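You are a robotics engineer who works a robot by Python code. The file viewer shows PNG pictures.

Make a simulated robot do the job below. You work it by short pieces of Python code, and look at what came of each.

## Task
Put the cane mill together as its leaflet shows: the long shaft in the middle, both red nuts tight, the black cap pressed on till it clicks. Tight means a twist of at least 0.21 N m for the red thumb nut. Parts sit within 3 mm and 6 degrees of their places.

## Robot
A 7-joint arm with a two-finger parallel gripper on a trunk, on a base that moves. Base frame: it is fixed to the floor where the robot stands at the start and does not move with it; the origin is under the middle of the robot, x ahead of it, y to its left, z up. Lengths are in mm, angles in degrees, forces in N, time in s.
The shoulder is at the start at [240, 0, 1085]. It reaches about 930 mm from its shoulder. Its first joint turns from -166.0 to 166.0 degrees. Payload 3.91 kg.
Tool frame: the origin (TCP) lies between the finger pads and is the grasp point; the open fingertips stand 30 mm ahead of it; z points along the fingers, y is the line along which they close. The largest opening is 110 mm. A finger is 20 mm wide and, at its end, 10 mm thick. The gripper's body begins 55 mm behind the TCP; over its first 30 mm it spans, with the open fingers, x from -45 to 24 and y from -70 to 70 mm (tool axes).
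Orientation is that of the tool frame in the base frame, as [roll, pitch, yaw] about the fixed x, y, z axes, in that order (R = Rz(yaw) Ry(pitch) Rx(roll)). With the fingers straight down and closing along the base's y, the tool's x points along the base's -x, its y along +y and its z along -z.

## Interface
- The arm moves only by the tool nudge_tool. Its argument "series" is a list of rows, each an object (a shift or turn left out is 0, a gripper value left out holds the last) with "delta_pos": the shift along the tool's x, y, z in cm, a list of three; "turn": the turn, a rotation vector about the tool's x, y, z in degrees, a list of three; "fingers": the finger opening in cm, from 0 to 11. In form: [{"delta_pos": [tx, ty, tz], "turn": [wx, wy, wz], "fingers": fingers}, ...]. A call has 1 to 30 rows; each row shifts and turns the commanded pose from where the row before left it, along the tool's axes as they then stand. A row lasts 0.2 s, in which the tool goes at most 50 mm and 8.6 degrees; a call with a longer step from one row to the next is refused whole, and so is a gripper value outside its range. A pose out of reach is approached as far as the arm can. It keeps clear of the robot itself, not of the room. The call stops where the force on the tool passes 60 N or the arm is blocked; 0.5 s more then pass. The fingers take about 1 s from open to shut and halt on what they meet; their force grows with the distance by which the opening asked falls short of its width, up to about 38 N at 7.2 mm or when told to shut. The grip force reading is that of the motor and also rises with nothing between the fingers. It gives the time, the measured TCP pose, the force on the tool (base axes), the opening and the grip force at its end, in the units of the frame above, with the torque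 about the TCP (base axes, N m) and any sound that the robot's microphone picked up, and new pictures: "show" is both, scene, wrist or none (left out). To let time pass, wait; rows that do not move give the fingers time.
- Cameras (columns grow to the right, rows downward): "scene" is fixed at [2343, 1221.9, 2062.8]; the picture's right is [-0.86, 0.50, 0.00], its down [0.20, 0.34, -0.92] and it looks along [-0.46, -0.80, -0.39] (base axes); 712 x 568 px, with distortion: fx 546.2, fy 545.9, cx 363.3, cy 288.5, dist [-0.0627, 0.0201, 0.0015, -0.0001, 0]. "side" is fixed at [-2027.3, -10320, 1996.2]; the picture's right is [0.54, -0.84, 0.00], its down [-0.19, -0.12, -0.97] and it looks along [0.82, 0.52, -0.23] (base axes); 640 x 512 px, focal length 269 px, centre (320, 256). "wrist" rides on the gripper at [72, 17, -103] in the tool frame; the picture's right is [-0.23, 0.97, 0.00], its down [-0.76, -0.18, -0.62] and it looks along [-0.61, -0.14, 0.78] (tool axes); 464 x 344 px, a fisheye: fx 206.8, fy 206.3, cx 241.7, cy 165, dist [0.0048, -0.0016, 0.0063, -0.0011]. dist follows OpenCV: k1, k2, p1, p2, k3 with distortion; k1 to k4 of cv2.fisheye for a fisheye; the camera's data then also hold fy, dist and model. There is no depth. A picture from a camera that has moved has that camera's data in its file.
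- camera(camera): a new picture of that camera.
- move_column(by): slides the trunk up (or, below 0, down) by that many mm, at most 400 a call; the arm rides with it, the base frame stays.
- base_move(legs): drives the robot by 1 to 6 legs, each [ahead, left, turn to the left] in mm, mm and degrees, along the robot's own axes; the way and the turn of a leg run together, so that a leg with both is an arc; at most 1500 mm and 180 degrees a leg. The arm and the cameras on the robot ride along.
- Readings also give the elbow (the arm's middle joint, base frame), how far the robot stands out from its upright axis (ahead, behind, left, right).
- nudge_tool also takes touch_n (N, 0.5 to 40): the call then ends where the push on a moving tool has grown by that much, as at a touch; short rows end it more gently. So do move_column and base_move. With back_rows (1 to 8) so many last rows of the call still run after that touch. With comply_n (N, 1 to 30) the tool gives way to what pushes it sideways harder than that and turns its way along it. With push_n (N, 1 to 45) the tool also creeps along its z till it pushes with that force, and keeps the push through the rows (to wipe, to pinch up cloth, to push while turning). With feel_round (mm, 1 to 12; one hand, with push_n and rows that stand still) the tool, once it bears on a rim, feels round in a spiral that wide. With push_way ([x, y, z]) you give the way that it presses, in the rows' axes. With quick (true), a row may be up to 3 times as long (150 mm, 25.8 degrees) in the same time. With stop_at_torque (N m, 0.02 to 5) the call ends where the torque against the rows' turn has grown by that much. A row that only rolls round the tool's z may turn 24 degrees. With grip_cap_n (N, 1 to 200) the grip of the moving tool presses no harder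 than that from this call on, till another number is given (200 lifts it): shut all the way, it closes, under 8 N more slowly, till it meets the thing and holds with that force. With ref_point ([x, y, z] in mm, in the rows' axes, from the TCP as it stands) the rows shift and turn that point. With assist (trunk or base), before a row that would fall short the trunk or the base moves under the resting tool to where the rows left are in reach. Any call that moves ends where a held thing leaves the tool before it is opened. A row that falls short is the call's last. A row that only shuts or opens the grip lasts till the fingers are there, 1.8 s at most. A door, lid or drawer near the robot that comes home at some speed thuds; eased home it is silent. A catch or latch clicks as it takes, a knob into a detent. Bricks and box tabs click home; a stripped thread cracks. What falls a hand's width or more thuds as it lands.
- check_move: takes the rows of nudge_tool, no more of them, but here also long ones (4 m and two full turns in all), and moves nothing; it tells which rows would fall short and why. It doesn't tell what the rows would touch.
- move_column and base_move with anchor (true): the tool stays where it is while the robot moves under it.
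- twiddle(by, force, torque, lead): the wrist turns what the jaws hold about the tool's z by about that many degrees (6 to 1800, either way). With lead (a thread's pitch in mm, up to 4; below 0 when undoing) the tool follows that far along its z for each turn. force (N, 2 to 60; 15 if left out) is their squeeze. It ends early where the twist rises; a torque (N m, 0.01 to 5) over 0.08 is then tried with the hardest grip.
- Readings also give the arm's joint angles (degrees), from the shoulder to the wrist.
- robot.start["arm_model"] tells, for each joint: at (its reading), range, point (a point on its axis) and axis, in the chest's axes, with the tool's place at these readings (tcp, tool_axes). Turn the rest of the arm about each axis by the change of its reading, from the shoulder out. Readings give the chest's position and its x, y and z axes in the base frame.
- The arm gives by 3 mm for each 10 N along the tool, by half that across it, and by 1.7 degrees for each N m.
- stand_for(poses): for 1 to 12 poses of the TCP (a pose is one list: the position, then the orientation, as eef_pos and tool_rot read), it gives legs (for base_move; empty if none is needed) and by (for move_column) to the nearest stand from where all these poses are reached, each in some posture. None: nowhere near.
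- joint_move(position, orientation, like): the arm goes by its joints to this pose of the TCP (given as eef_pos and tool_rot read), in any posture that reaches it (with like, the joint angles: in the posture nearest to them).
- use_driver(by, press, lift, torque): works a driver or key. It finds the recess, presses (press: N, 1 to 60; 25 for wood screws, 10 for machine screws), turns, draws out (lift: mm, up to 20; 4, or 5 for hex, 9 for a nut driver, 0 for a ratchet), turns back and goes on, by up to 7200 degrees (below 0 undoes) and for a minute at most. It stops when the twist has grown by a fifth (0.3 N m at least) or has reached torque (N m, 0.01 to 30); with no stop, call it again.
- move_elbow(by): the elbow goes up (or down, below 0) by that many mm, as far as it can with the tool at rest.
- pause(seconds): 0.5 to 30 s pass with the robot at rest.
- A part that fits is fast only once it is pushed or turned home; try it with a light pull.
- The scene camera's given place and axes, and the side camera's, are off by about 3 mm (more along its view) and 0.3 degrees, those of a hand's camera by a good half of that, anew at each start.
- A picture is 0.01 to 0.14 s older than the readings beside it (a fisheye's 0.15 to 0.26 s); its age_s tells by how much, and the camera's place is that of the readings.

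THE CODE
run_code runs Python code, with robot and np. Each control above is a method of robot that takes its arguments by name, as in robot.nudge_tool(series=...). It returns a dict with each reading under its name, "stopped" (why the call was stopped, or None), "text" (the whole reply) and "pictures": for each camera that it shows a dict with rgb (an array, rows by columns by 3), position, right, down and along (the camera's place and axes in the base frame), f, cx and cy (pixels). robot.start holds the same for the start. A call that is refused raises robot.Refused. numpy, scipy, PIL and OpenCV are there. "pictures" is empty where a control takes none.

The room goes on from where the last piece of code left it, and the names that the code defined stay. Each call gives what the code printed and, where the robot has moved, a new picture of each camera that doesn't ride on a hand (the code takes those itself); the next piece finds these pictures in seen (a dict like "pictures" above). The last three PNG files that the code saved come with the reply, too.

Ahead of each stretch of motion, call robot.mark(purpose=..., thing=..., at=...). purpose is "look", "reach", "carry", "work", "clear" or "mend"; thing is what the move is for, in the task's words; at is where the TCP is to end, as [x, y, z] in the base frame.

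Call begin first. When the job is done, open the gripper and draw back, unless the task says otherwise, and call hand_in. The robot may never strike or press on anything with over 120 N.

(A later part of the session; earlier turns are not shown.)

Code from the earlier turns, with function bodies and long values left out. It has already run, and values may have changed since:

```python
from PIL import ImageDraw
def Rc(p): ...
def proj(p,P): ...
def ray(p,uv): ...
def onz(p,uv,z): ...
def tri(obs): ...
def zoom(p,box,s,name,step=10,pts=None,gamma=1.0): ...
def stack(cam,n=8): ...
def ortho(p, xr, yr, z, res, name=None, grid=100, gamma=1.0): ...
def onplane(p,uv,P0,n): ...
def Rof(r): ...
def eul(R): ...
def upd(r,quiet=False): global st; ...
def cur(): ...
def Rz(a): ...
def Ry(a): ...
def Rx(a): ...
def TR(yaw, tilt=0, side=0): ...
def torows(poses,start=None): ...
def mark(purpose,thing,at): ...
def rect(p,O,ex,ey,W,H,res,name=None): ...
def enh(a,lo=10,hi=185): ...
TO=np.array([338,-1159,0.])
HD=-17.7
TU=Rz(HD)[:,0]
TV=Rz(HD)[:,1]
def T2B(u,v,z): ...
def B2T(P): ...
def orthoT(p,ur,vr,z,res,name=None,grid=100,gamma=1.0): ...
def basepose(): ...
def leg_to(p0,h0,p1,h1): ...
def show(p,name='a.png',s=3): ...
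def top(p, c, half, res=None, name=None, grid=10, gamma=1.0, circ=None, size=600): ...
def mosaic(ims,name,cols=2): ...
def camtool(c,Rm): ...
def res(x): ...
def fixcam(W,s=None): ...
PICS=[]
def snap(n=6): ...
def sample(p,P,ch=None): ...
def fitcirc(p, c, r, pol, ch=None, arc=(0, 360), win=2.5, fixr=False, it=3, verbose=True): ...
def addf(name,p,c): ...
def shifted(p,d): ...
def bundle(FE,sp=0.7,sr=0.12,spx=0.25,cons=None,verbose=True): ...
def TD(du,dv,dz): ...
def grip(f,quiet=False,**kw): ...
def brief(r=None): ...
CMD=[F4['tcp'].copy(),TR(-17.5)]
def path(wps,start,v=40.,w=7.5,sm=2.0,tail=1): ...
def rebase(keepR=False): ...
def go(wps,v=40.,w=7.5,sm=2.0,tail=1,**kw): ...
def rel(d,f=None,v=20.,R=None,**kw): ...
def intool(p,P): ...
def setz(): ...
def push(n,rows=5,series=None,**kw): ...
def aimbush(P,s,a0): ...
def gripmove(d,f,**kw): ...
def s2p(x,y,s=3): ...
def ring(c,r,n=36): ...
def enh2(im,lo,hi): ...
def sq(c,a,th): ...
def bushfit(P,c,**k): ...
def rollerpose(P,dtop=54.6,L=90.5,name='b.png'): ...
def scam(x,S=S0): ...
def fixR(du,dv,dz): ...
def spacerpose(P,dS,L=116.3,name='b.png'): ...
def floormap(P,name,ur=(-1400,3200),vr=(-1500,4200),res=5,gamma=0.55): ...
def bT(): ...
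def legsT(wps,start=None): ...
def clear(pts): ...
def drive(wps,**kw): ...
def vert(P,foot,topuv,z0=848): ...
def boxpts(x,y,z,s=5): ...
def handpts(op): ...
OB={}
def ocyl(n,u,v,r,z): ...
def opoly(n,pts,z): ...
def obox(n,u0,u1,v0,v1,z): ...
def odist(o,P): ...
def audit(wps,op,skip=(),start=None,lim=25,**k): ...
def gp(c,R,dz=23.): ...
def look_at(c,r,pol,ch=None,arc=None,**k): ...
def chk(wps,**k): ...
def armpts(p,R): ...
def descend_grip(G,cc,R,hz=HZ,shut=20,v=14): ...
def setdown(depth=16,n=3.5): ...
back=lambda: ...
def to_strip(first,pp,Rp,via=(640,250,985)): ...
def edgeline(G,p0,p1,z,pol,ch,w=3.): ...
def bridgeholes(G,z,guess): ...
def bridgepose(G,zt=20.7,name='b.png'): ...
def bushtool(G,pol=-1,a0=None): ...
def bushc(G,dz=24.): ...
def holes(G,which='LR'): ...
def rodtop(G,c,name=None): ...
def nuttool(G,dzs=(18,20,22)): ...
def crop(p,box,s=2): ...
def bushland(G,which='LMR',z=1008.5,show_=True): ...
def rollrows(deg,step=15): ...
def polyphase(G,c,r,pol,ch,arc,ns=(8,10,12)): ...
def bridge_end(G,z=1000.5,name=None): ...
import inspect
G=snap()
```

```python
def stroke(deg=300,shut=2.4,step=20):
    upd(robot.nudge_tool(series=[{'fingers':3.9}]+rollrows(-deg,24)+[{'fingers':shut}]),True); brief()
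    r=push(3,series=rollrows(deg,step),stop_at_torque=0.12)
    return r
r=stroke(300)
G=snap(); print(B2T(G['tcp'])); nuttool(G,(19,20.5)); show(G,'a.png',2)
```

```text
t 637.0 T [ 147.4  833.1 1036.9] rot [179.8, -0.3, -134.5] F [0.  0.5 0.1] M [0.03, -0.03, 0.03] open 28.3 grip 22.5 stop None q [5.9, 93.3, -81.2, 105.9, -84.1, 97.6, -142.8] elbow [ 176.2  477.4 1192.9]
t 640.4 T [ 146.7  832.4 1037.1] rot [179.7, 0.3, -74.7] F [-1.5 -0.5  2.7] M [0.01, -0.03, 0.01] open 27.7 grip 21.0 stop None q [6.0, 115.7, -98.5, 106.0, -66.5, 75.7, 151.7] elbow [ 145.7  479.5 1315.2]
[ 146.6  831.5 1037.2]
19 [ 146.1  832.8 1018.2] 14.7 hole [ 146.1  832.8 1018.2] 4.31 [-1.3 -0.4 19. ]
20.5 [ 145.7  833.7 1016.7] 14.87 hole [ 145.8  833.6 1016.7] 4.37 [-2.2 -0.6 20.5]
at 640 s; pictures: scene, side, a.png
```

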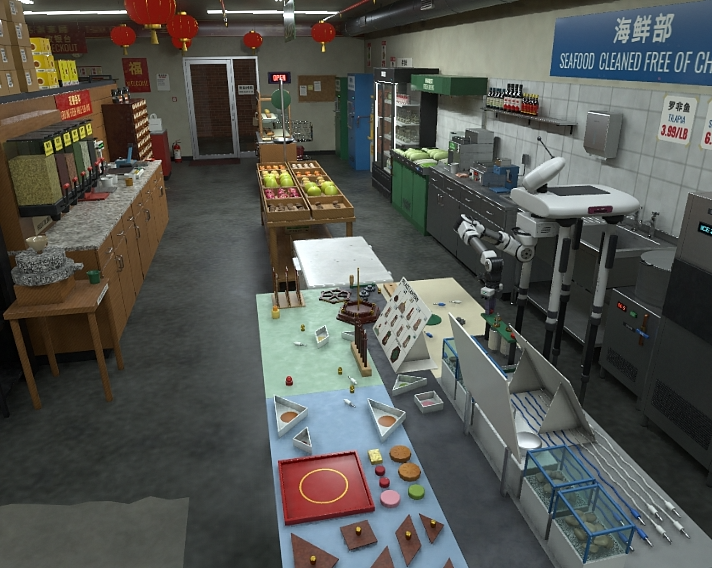

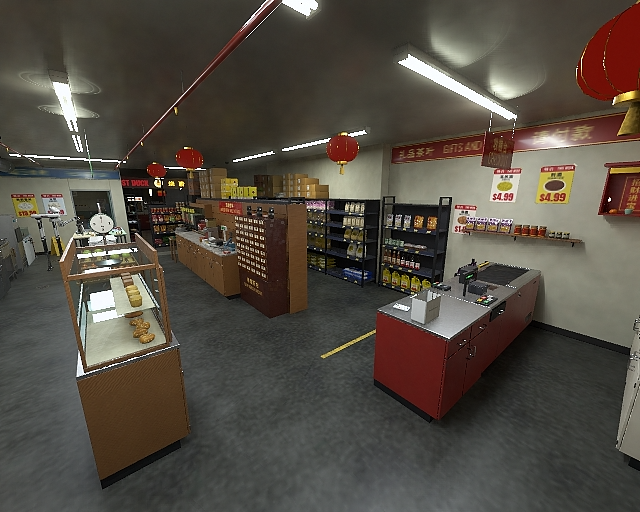

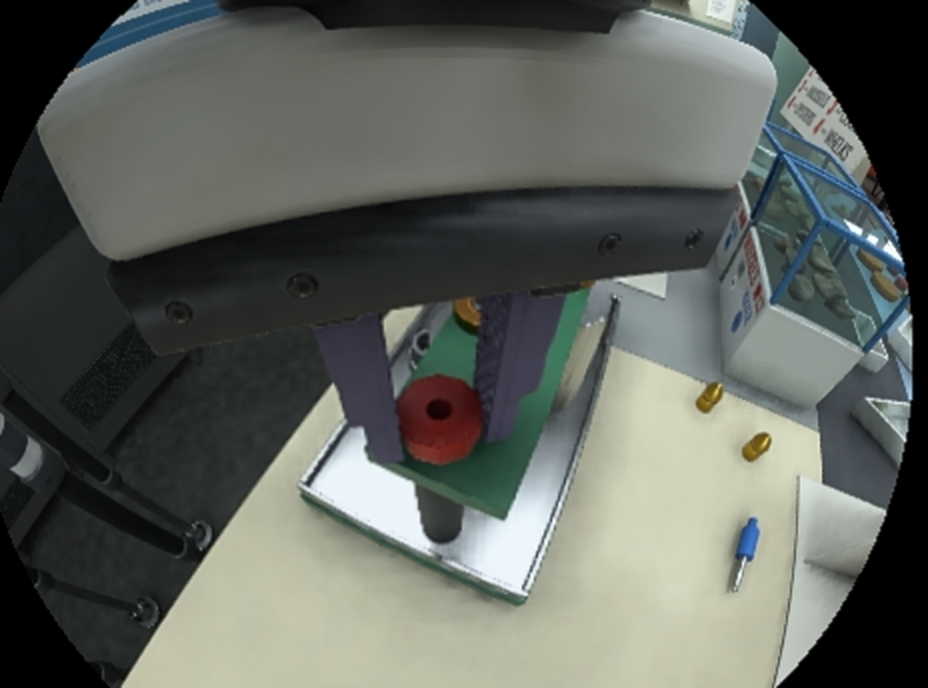

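```python
r=stroke(300)
if not r['stopped']: r=stroke(300,shut=2.5)
G=snap(); print(B2T(G['tcp'])); nuttool(G,(19,20.5)); show(G,'a.png',2)
```

```text
t 644.4 T [ 147.6  832.6 1035.7] rot [180.0, -0.4, -134.5] F [ 1.6 -0.   0.6] M [-0.01, -0.02, 0.04] open 28.3 grip 15.9 stop None q [5.8, 93.0, -81.4, 105.8, -84.4, 97.7, -142.8] elbow [ 177.   476.6 1190.7]
t 647.9 T [ 147.3  832.9 1033.7] rot [179.7, 0.0, -74.7] F [-0.4 -3.3  1.9] M [0.02, -0.07, 0.04] open 27.8 grip 18.5 stop None q [5.9, 114.4, -97.9, 105.9, -67.7, 76.6, 152.3] elbow [ 147.5  480.  1311.3]
t 652.5 T [ 147.5  833.2 1032.4] rot [179.9, -0.3, -134.4] F [-0.6 -0.3  0.1] M [0.01, 0.01, -0.05] open 29.1 grip 18.9 stop None q [6.1, 94.3, -82.6, 106.0, -83.6, 95.9, -143.0] elbow [ 176.7  476.6 1196.4]
  >> stopped in row 8: the torque grew by the amount asked; the commanded pose is now the measured one
t 655.0 T [ 146.7  831.4 1032.4] rot [-179.6, 0.1, 90.2] F [-0.1 -3.1  2.6] M [0.0, -0.01, 0.04] open 28.7 grip 22.0 stop stopped in row 8: the torque grew by the amount asked; the commanded pose is now the measured one q [6.7, 101.8, -88.3, 106.0, -77.8, 88.7, -8.8] elbow [ 170.6  472.9 1239.2]
[ 146.8  831.4 1033.8]
19 [ 146.8  829.1 1014.8] 15.02 hole [ 147.1  828.1 1014.8] 4.43 [-3.2 -0.7 19. ]
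20.5 [ 146.9  828.2 1013.3] 15.23 hole [ 147.1  827.1 1013.3] 4.48 [-4.1 -0.9 20.5]
at 655 s; pictures: scene, side, a.png
```

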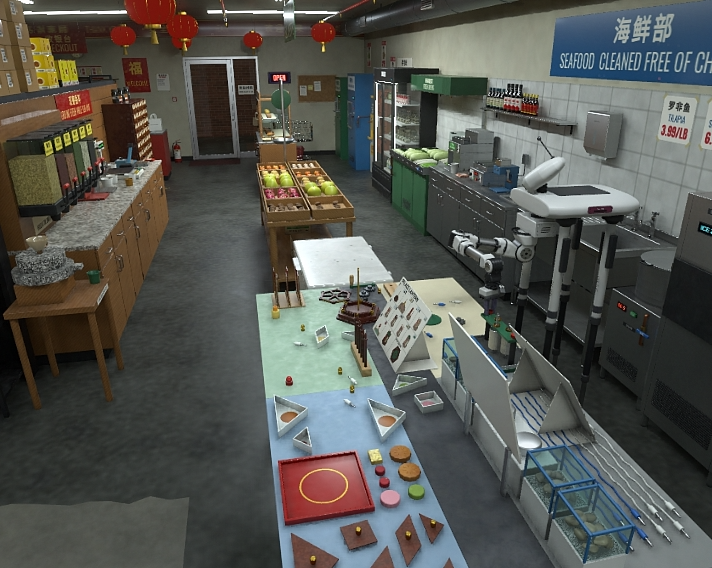

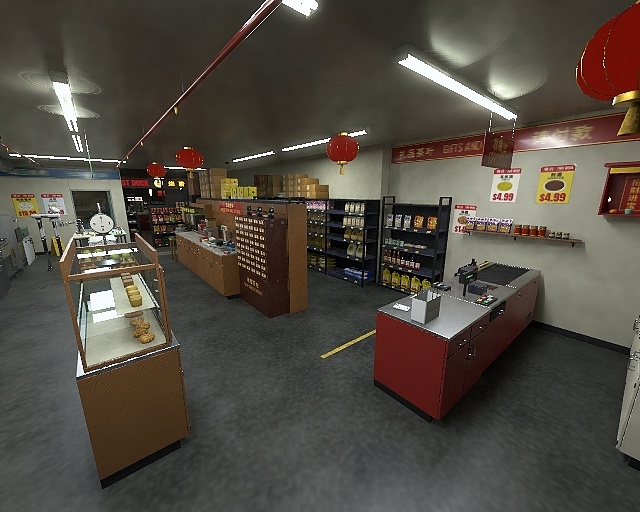

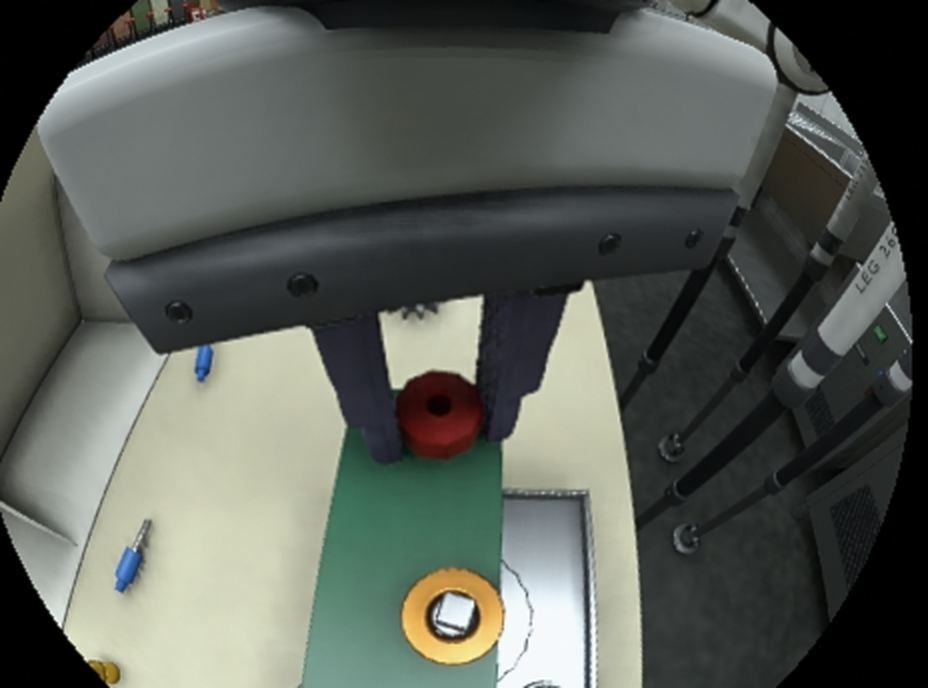

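```python
G=snap(10); GM7=G
print(B2T(G['tcp']),B2T(G['position']))
for z in (1006,1008.5,1011):
    c,r_=fitcirc(G,(136.5,897.6,z),15,-1,[1,0,-1],win=3)
nuttool(G,(14,15,16,17))
top(G,(136.5,897.6,1032),14,name='b.png',grid=2,gamma=1.2)
c,r_=fitcirc(G,(136.5,897.6,1008.5),15,-1,[1,0,-1],win=3)
```

```text
[ 146.8  831.4 1033.8] [ 139.8  904.  1135.7]
circle [ 136.7  896.9 1006. ] r 15.15 rms 0.09 n 72
circle [ 136.7  897.1 1008.5] r 14.86 rms 0.09 n 72
circle [ 136.8  897.2 1011. ] r 14.56 rms 0.09 n 72
14 [ 146.5  832.2 1019.8] 14.38 hole [ 146.8  831.3 1019.8] 4.28 [-0.1 -0.  14. ]
15 [ 146.6  831.5 1018.8] 14.51 hole [ 146.9  830.6 1018.8] 4.31 [-0.7 -0.1 15. ]
16 [ 146.6  830.9 1017.8] 14.64 hole [ 146.9  830.  1017.8] 4.35 [-1.3 -0.3 16. ]
17 [ 146.7  830.3 1016.8] 14.74 hole [ 147.   829.4 1016.8] 4.39 [-1.9 -0.4 17. ]
circle [ 136.7  897.1 1008.5] r 14.86 rms 0.09 n 72
at 655 s; pictures: b.png
```

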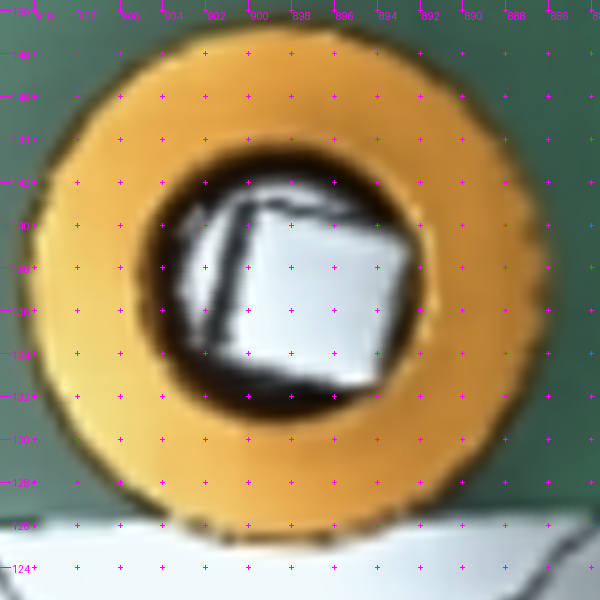

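```python
upd(robot.nudge_tool(series=[{'fingers':3.9},{'delta_pos':[0,0,-0.35],'turn':[0,0,-8]}]+rollrows(-127,24)+[{'fingers':2.5}]),True); brief()
r=push(2,series=rollrows(285,15),stop_at_torque=0.15)
G=snap(); print(B2T(G['tcp'])); nuttool(G,(17,19,20.5)); show(G,'a.png',2)
```

```text
t 658.5 T [ 147.2  831.6 1035.2] rot [179.7, -0.5, -134.2] F [-0.9  0.9 -0.4] M [0.03, 0.0, -0.04] open 29.0 grip 18.6 stop None q [6.1, 95.2, -83.0, 105.7, -82.6, 95.5, -143.3] elbow [ 178.3  474.5 1201.9]
t 662.8 T [ 146.3  833.3 1034.1] rot [179.7, 0.3, -59.7] F [-2.5 -0.1  3.3] M [0.17, -0.14, 0.01] open 29.0 grip 19.1 stop None q [5.4, 118.2, -101.1, 106.0, -64.2, 73.0, 135.5] elbow [ 141.5  483.4 1331.1]
[ 146.1  832.7 1034.4]
17 [ 146.3  832.4 1017.4] 14.6 hole [ 146.2  832.4 1017.4] 4.31 [ 0.3  0.1 17. ]
19 [ 145.6  833.4 1015.4] 14.87 hole [ 145.4  833.4 1015.4] 4.39 [-0.9 -0.2 19. ]
20.5 [ 145.1  834.1 1013.9] 15.05 hole [ 144.9  834.2 1013.9] 4.44 [-1.8 -0.4 20.5]
at 663 s; pictures: scene, side, a.png
```

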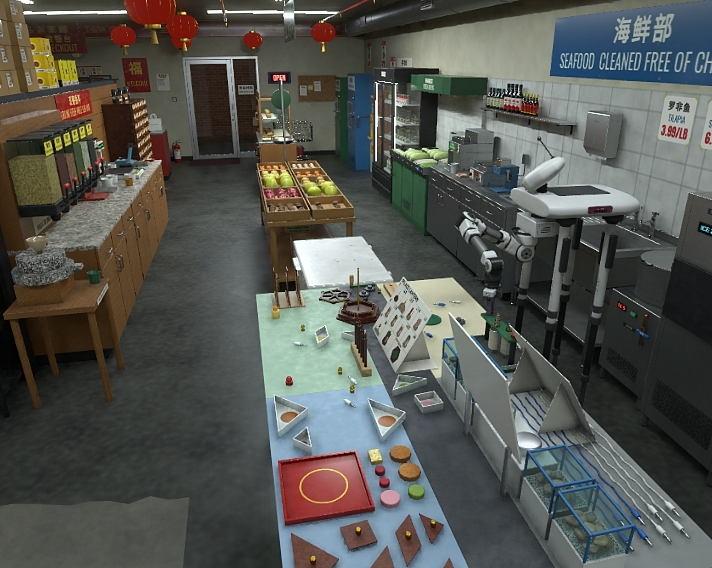

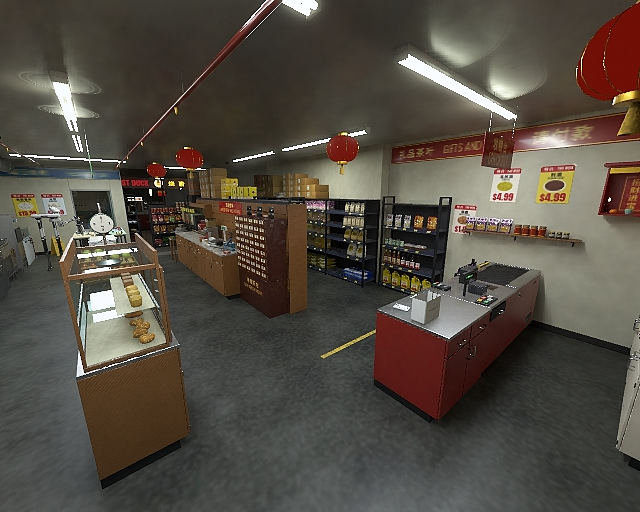

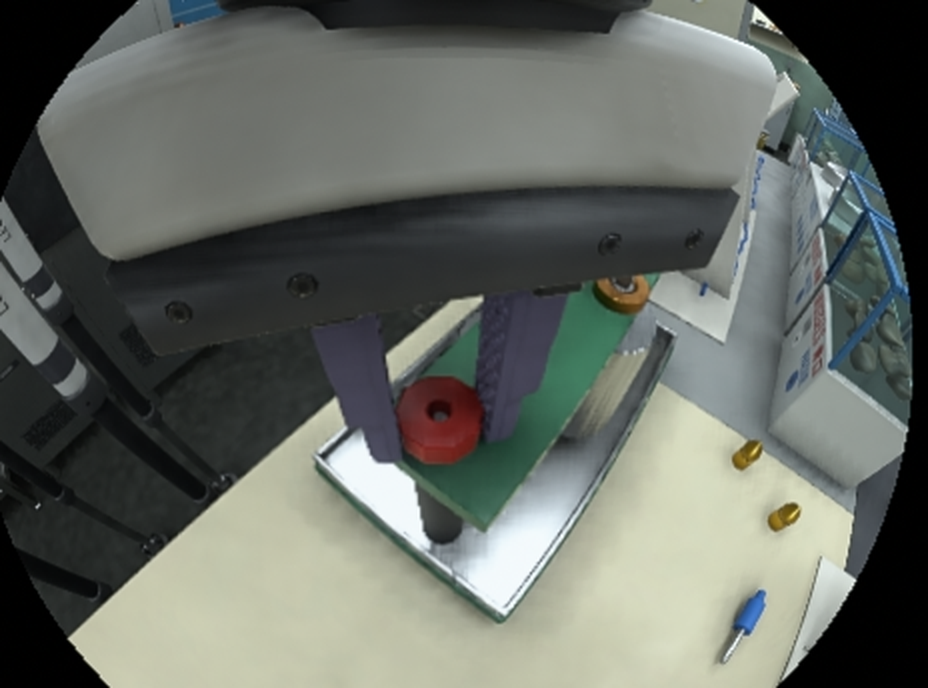

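```python
r=upd(robot.twiddle(by=520,force=15,torque=0.3,lead=1.25))
G=snap(); print(B2T(G['tcp'])); nuttool(G,(17,19,20.5)); show(G,'a.png',2); brief()
```

```text
clock: 686.1 | eef_pos: [731.0, -410.1, 1032.6] | tool_rot: [-180.0, 0.5, 11.4] | wrist_force: [-0.5, 0.7, 0.4] | mean force: [-0.03, -0.02, 0.08] | ft_torque: [-0.01, 0.01, 0.05] | opening: 45.4 | grip_force: 0.1 | joint angles: [6.4, 111.1, -95.4, 105.9, -70.3, 79.7, 67.2] | elbow: [629.8, -754.7, 1293.4] | trunk travel left (down, up): [-680.0, 2.0] | robot x, y, heading: [82.7, -571.4, -18.1] | stands out: [667.0, 340.0, 415.0, 340.0] | chest position: [214.5, -615.0, 1165.8] | chest axes: [[0.9513, -0.3083, 0.0], [0.3083, 0.9513, 0.0], [0.0, 0.0, 1.0]] | fingers rolled: 130.0 | strokes: 3 | stopped: the twist at the wrist rose to the torque asked for
[ 147.4  832.2 1033.1]
17 [ 146.5  832.  1016.1] 14.37 hole [ 146.6  831.9 1016.1] 4.36 [-0.7 -0.1 17. ]
19 [ 145.3  831.6 1014.1] 14.6 hole [ 145.4  831.5 1014.1] 4.43 [-1.9 -0.4 19. ]
20.5 [ 144.3  831.3 1012.6] 14.76 hole [ 144.5  831.2 1012.6] 4.49 [-2.8 -0.6 20.5]
t 686.1 T [ 146.7  832.9 1032.6] rot [-180.0, 0.5, 11.4] F [-0.7  0.5  0.4] M [-0.01, 0.01, 0.05] open 45.4 grip 0.1 stop the twist at the wrist rose to the torque asked for q [6.4, 111.1, -95.4, 105.9, -70.3, 79.7, 67.2] elbow [ 155.1  473.9 1293.4]
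at 686 s; pictures: scene, side, a.png
```

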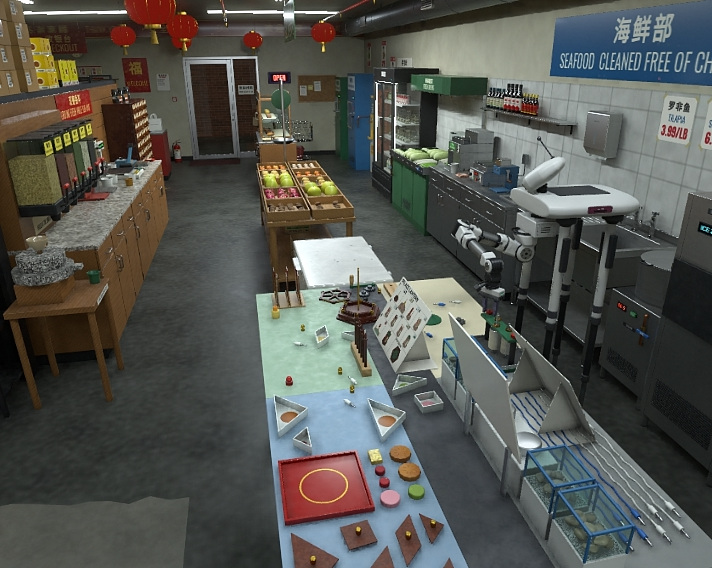

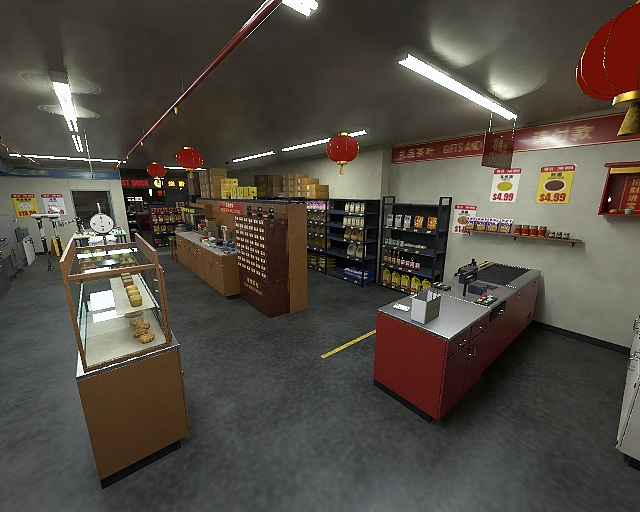

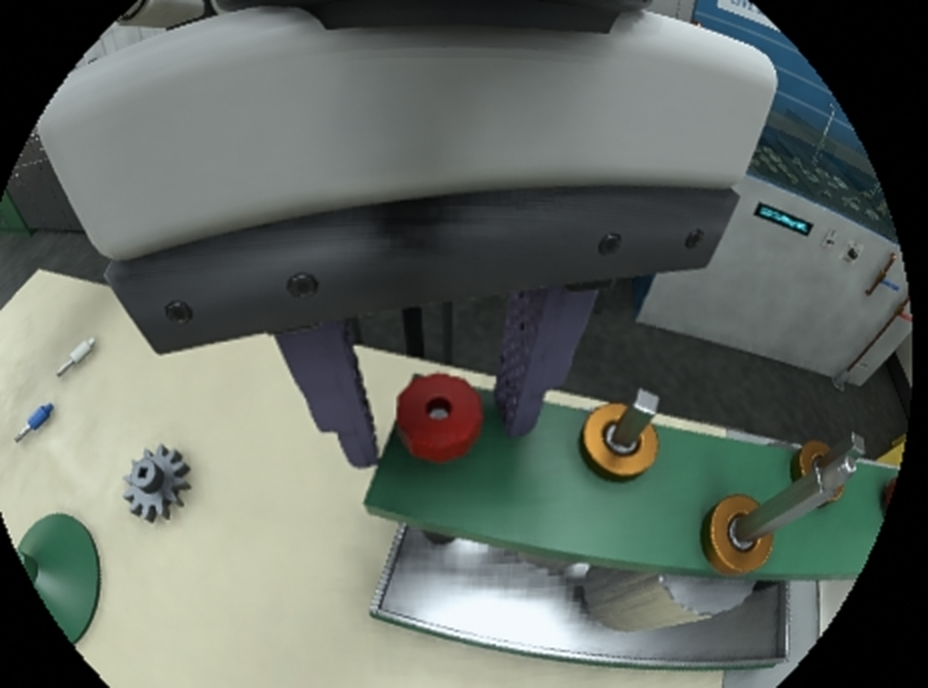

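```python
G=snap(10); GM8=G
CMD[0]=np.array(G['tcp']); CMD[1]=np.array(G['R'])
print(list(OB.keys()))
a=top(G,(194,598.5,859),45,size=500,grid=10,gamma=0.7); b=top(G,(194,598.5,875),25,size=500,grid=5,gamma=0.6); mosaic([a,b],'b.png')
from PIL import Image
Image.fromarray(np.clip(G['rgb'],0,255).astype(np.uint8)).crop((280,180,450,300)).resize((1020,720),Image.BICUBIC).save('c.png')
p0=CMD[0].copy()
W=[(p0+[0,0,38],None,None,20),(T2B(175,720,1050),TR(HD-154),42),(T2B(194,598.5,975),None,None),(T2B(194,598.5,935),None,None,25)]
chk(W); audit(W,45)
```

```text
['panels', 'panel rack', 'lantern rod', 'lantern sockets', 'lantern base', 'lantern top', 'lamp', 'bead1', 'tray1', 'tray2', 'posts', 'post rack', 'dome', 'lantern leaflet hi', 'lantern leaflet lo', 'bead2', 'roller rack', 'plug', 'bead3', 'crankS', 'crank handleS', 'capS', 'gear1S', 'gear1S hub', 'gear2S', 'gear2S hub', 'shaftM', 'shaftR', 'shaftL', 'rodR', 'mill leaflet', 'funnel', 'bridge', 'gearN', 'gearN hub', 'bushM', 'bushL', 'bushRt', 'mill leaflet lo', 'nutL']
in reach
rows 14 max stretch 493 {('shaftR', 'hand'): (18, 0), ('rodR', 'hand'): (18, 0), ('bridge', 'hand'): (8, 0), ('bushRt', 'hand'): (17, 0)}
at 686 s; pictures: scene, side, b.png, c.png
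```

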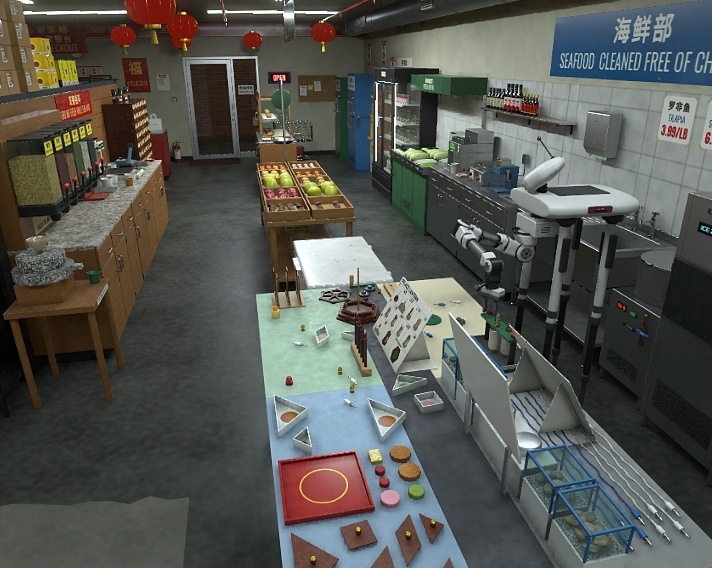

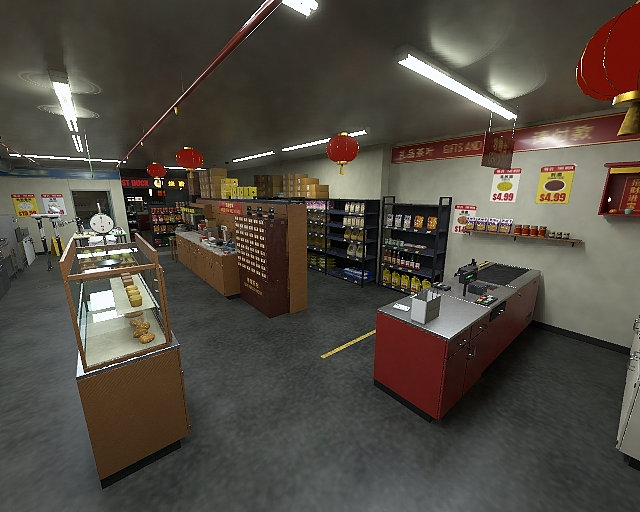

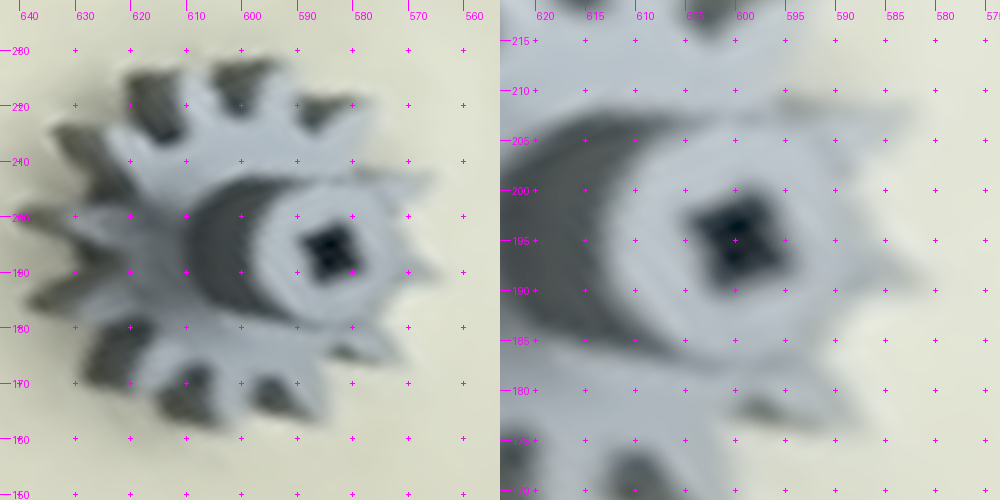

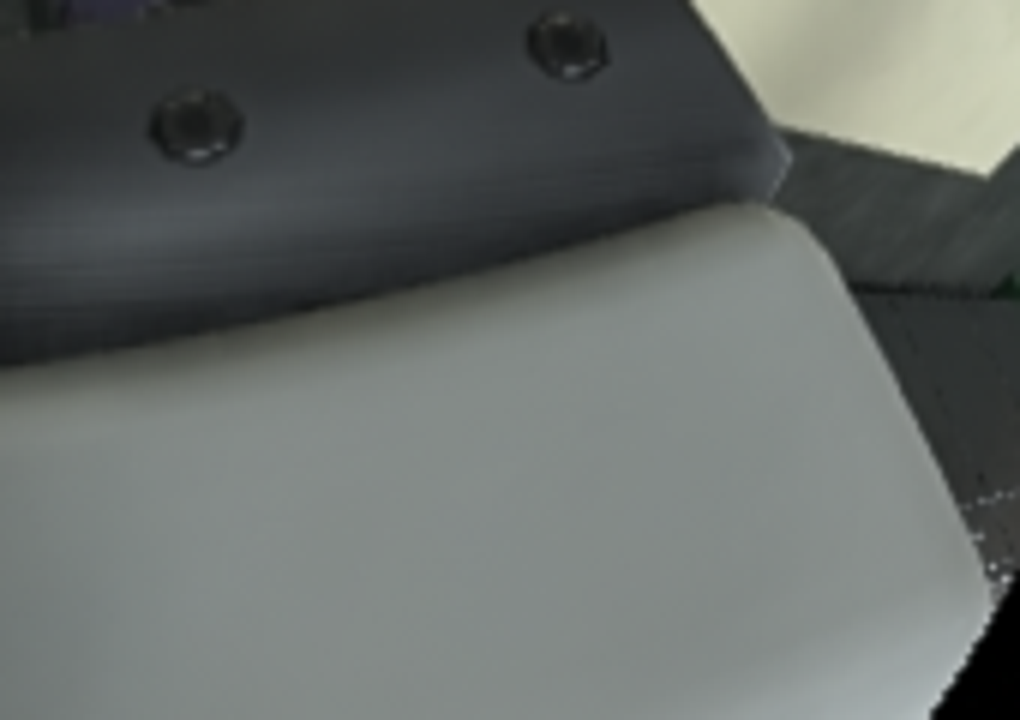

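```python
ocyl('nutR',146.7,832.3,15,1000,1017) if False else None
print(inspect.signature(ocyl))
mark('reach','gear',T2B(195,599.3,892))
W=[(p0+[0,0,38],None,None,20),(T2B(175,720,1050),TR(HD-157),42),(T2B(195,599.3,975),None,None),(T2B(195,599.3,930),None,None,25)]
r=go(W)
G=snap(); GG1=G; show(G,'a.png',2); print(B2T(G['tcp']))
c,r_=fitcirc(G,(195,599.3,875),12.5,0,None,win=2.5)
a=top(G,(195,599.3,859),42,size=500,grid=10,gamma=0.7); b=top(G,(195,599.3,875),18,size=500,grid=5,gamma=0.6,circ=[(c[0],c[1],r_)]); mosaic([a,b],'b.png')
```

```text
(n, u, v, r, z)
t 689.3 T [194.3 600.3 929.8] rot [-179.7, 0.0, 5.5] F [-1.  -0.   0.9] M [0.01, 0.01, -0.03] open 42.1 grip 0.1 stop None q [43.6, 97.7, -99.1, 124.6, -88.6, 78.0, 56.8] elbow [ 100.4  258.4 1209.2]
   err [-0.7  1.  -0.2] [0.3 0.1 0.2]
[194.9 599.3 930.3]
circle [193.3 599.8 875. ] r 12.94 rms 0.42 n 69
at 689 s; pictures: scene, side, a.png, b.png
```

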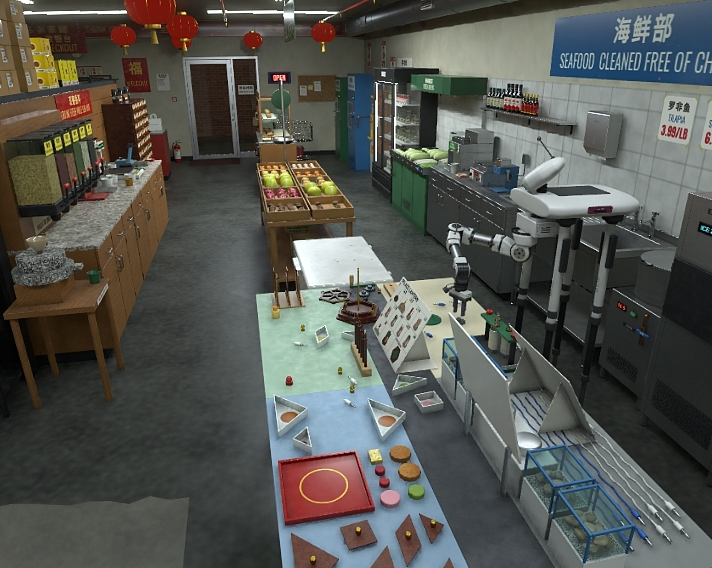

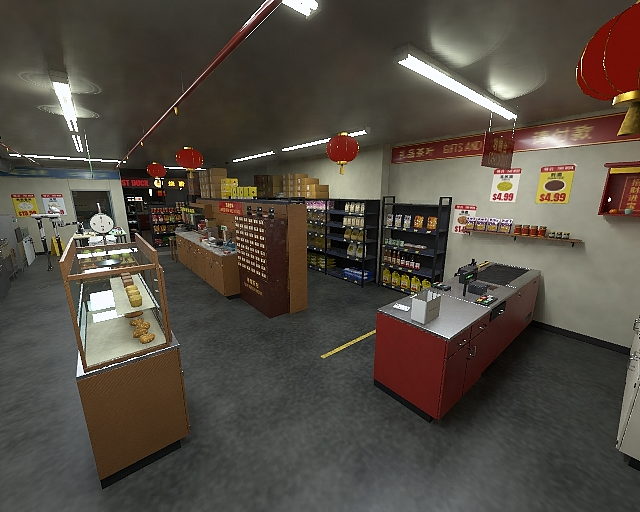

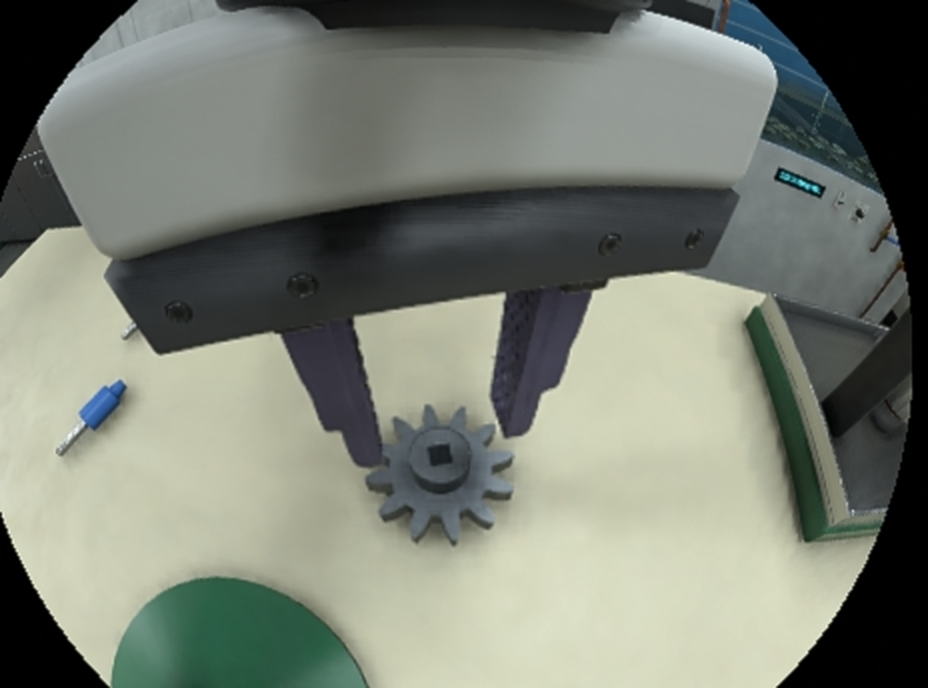

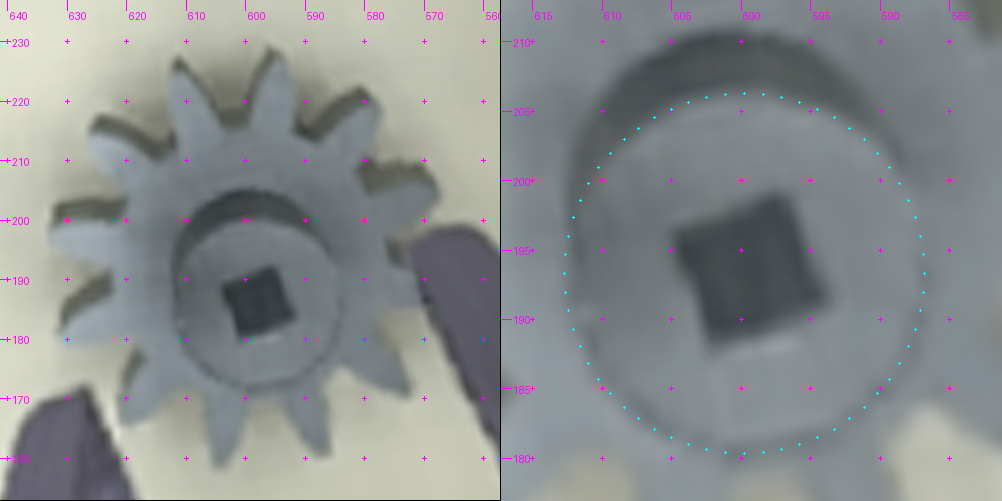

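```python
from scipy.optimize import minimize
def samp(G,U,V,z,ch=None):
    P=TO+U[...,None]*TU+V[...,None]*TV+np.array([0,0,z]); return sample(G,P,ch)
def sqfit(G,c,th,a=4.3,pol=1,ch=None,sides=(0,1,2,3),fixa=False,verbose=True):
    s=np.linspace(-0.65,0.65,9)
    def f(x):
        tot=0; aa=a if fixa else x[3]
        for k in sides:
            t=np.radians(x[2]*8+90*k); n=np.array([np.cos(t),np.sin(t)]); m=np.array([-n[1],n[0]])
            for d,w in ((0.3,1),(0.7,1),(-0.3,-1),(-0.7,-1)):
                p=x[:2]+n*(aa+d)+s[:,None]*aa*m; tot+=w*samp(G,p[:,0],p[:,1],c[2],ch).mean()
        return -pol*tot
    x0=np.array([c[0],c[1],th/8,a]); so=minimize(f,x0,method='Nelder-Mead',options=dict(initial_simplex=np.vstack([x0,x0+0.5*np.eye(4)]),xatol=0.01,fatol=0.01))
    x=so.x
    if verbose: print('square',np.round(x[:2],2),'z',round(c[2],1),'ang %.1f'%(x[2]*8),'side %.2f'%(2*(a if fixa else x[3])),'score %.0f'%-so.fun)
    return np.array([x[0],x[1],c[2]]),x[2]*8,(a if fixa else x[3])
def teeth(G,c,arc=(0,360),ch=[-1,0,1],rs=(27,29,31),verbose=True):
    an=np.radians(np.arange(arc[0],arc[1],1.)); z=0
    for r in rs:
        g=samp(G,c[0]+r*np.cos(an),c[1]+r*np.sin(an),c[2],ch); z+=((g-g.mean())*np.exp(12j*an)).mean()
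    ph=np.degrees(np.angle(z))/12
    if verbose: print('teeth phase %.1f'%(ph%30),'amp %.1f'%abs(z))
    return ph%30
def drawsq(G,c,th,a,half=14,size=500,gamma=0.7,grid=2):
    im=top(G,c,half,size=size,grid=grid,gamma=gamma); d=ImageDraw.Draw(im); res=2*half/size
    P=[(c[0]+a*2**.5*np.cos(np.radians(th+45+90*k)),c[1]+a*2**.5*np.sin(np.radians(th+45+90*k))) for k in range(5)]
    d.line([((c[1]+half-v)/res,(c[0]+half-u)/res) for u,v in P],fill=(0,255,255)); return im
c,th,a=sqfit(G,(193.6,599.5,875),21)
teeth(G,(c[0],c[1],859)); teeth(G,(c[0],c[1],859),arc=(-30,30)); teeth(G,(c[0],c[1],859),arc=(165,225))
for z in (872,875,878): 
    c1,_,_=sqfit(GG1,(193.6+(z-875)*0.45,599.5,z),21); c2,_,_=sqfit(GM8,(194.5,599.5+(z-875)*0.9,z),21)
drawsq(G,c,th,a).save('b.png')
print(np.degrees(np.arctan2(*(-(G['R'][:,0]@np.array([TV,TU]).T)))))
```

```text
square [193.5 599.4] z 875 ang 20.9 side 9.20 score 265
teeth phase 21.5 amp 22.3
teeth phase 21.4 amp 20.8
teeth phase 20.8 amp 25.9
square [192.1 599.1] z 872 ang 20.9 side 9.37 score 262
square [194.6 596.6] z 872 ang 20.2 side 8.94 score 348
square [193.5 599.4] z 875 ang 20.9 side 9.20 score 265
square [194.9 599.5] z 875 ang 20.1 side 8.83 score 351
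square [194.9 599.6] z 878 ang 20.9 side 9.02 score 269
square [195.2 602.5] z 878 ang 20.1 side 8.74 score 355
-156.8466244719135
at 689 s; pictures: b.png
```

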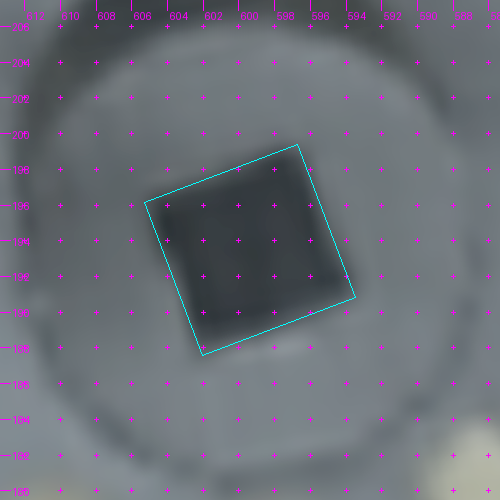

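```python
def psi(G): return np.degrees(np.arctan2(*(-(G['R'][:,0]@np.array([TV,TU]).T))))
p0=CMD[0].copy()
r=go([(p0+TD(-1.0,0,-37.5),Rz(-1.8)@CMD[1],36,14)],touch_n=8)
G=snap(); GG2=G; show(G,'a.png',2); print(B2T(G['tcp']),psi(G))
c,th,a=sqfit(G,(193.6,599.5,875),21); teeth(G,(c[0],c[1],859),arc=(-30,70)); print(intool(G,T2B(*c)))
drawsq(G,c,th,a).save('b.png')
```

```text
t 691.3 T [193.  599.6 891.4] rot [-179.8, 0.1, 4.1] F [-0.3  0.7  2.5] M [-0.02, -0.01, 0.01] open 36.1 grip 0.0 stop None q [42.7, 94.5, -103.6, 123.8, -93.7, 76.1, 59.1] elbow [ 106.6  263.1 1185.4]
   err [-1.   0.3 -1.1] [0.1 0.2 0.6]
[193.9 599.3 892.3] -158.231793166222
square [195.1 598.4] z 875 ang 20.8 side 8.93 score 235
teeth phase 21.5 amp 20.0
[ 0.8  1.3 17.3]
at 691 s; pictures: scene, side, a.png, b.png
```

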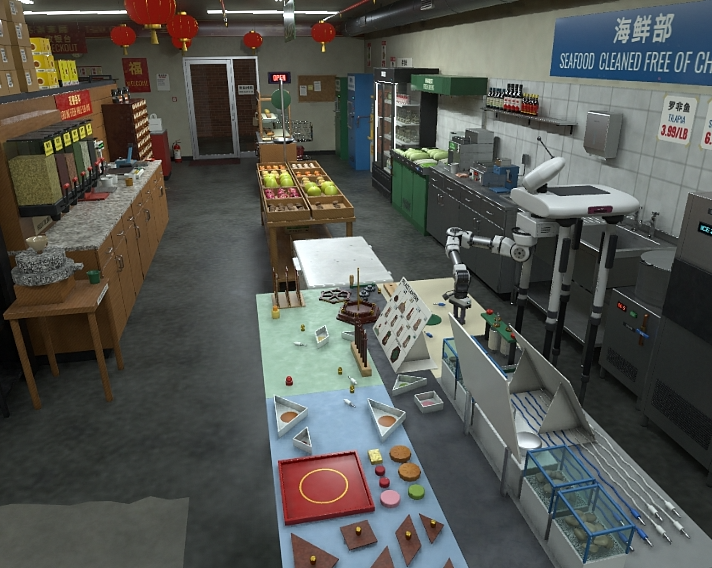

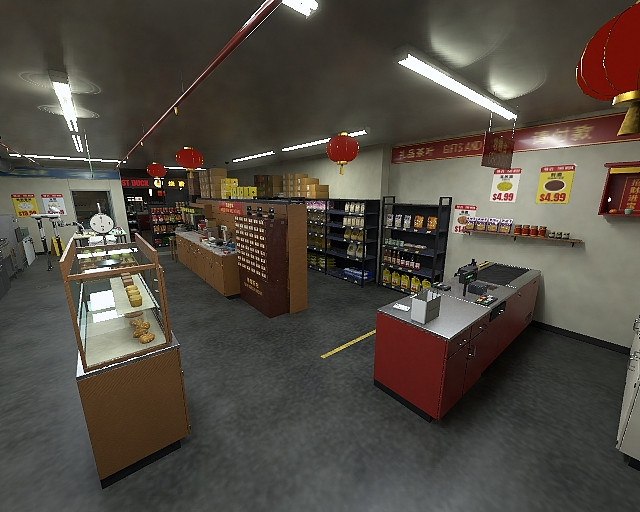

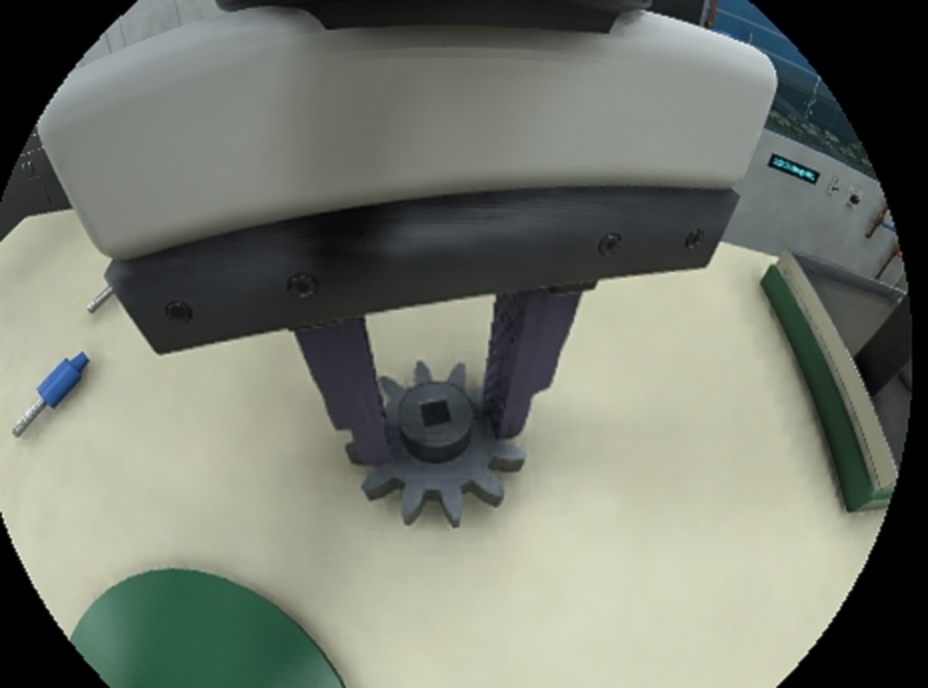

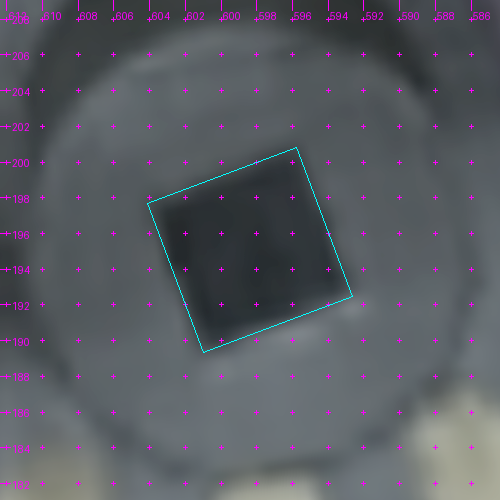

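```python
d=CMD[1]@np.array([0.4,1.2,-1.5]); gripmove((d@TU,d@TV,d[2]),15)
G=snap(); GG3=G; show(G,'a.png',2); print(B2T(G['tcp']),psi(G))
c,th,a=sqfit(G,(195,598.5,875),21); teeth(G,(c[0],c[1],859),arc=(-30,70)); print(intool(G,T2B(*c)))
drawsq(G,c,th,a).save('b.png')
```

```text
t 692.7 T [194.3 599.  892.4] rot [-179.9, 0.0, 3.8] F [ 0.5  0.8 -0.4] M [-0.02, 0.02, 0.02] open 22.8 grip 37.7 stop None q [42.9, 94.6, -103.5, 123.8, -93.5, 76.1, 59.0] elbow [ 105.2  257.2 1186.8]
[194.4 598.4 893.1] -158.4712257080618
square [194.4 598.4] z 875 ang 22.2 side 9.06 score 209
teeth phase 21.6 amp 20.7
[-0.   0.1 18.1]
at 693 s; pictures: scene, side, a.png, b.png
```

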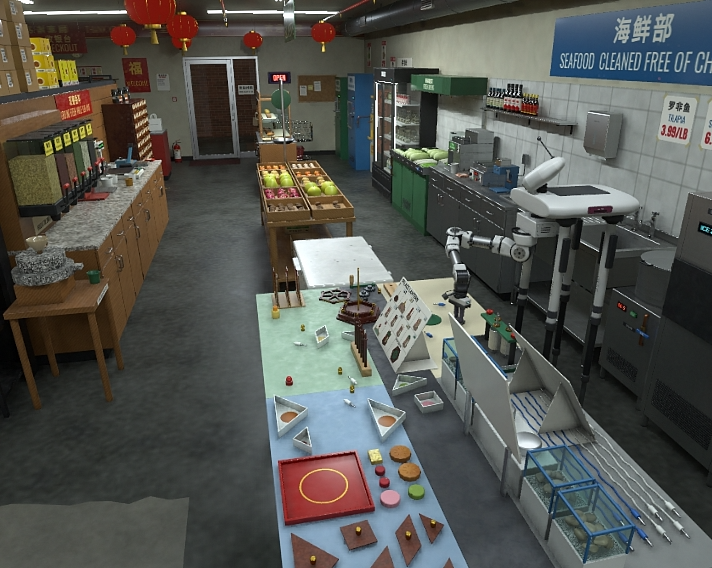

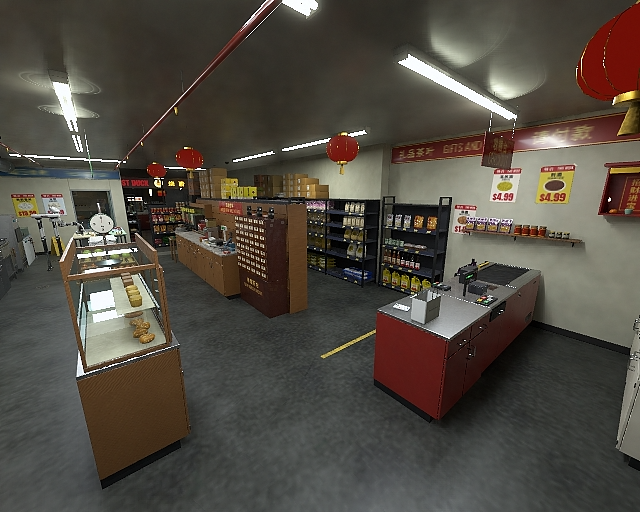

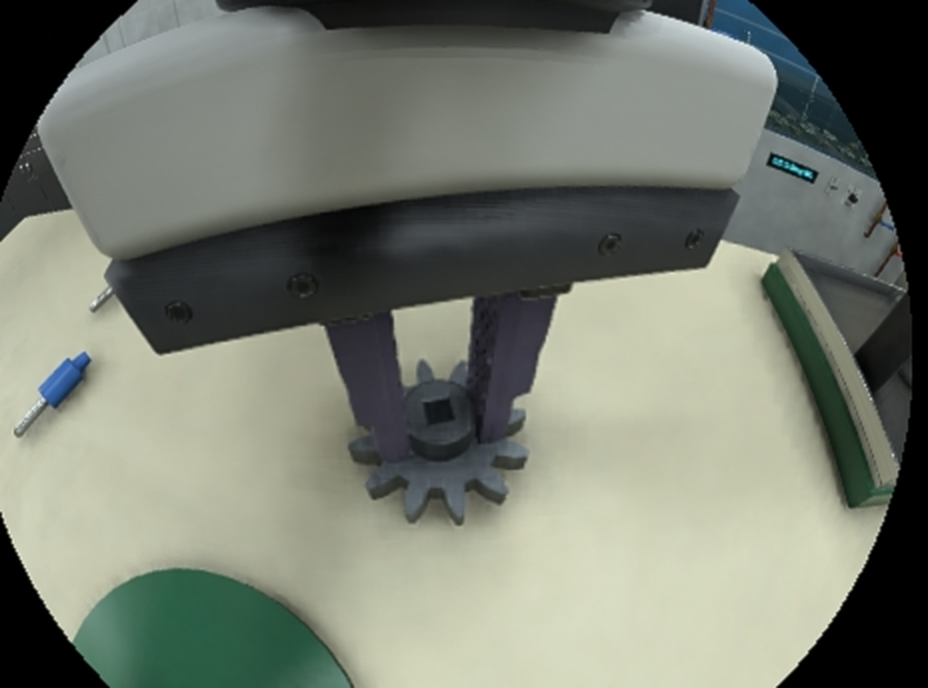

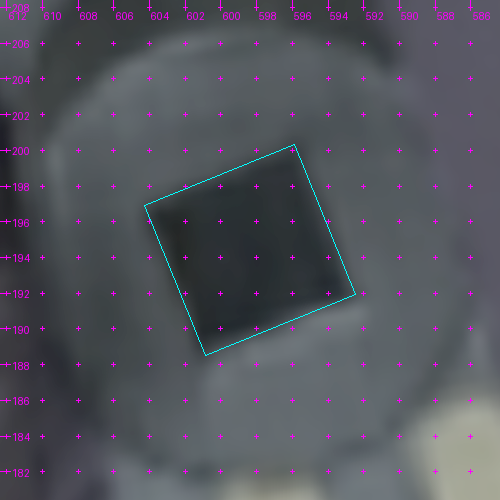

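```python
ims=[]
for i in range(120,len(PICS)):
    q=PICS[i]; cam=B2T(q['position'])
    if 800<cam[1]<1160 and cam[2]>1100: print(i,B2T(q['tcp']),cam,round(psi(q)))
```

```text
120 [ 136.   897.6 1032.8] [  72.6  930.4 1135.8] -15
124 [ 148.6 1066.8 1063.4] [ 101.  1012.5 1165.8] 60
125 [ 145.  1066.3 1049.3] [  96.6 1013.1 1151.9] 60
126 [ 144.1 1068.2 1041. ] [  95.7 1015.1 1143.6] 60
127 [ 145.4 1067.4 1040.2] [ 123.9 1136.3 1142.6] -60
128 [ 144.9 1067.8 1039.1] [ 166.9  998.8 1141.4] 120
129 [ 144.9 1067.8 1035.7] [ 167.7  998.2 1137.4] 120
130 [ 145.1 1068.3 1035.5] [ 212.3 1094.  1138. ] -147
144 [ 146.8  831.4 1033.8] [ 139.8  904.  1135.7] -72
145 [ 146.8  831.4 1033.8] [ 139.8  904.  1135.7] -72
147 [ 147.4  832.2 1033.1] [ 217.5  854.1 1134.6] -151
148 [ 147.4  832.2 1033.1] [ 217.5  854.1 1134.6] -151
at 693 s; pictures: none, as the robot has not moved
```

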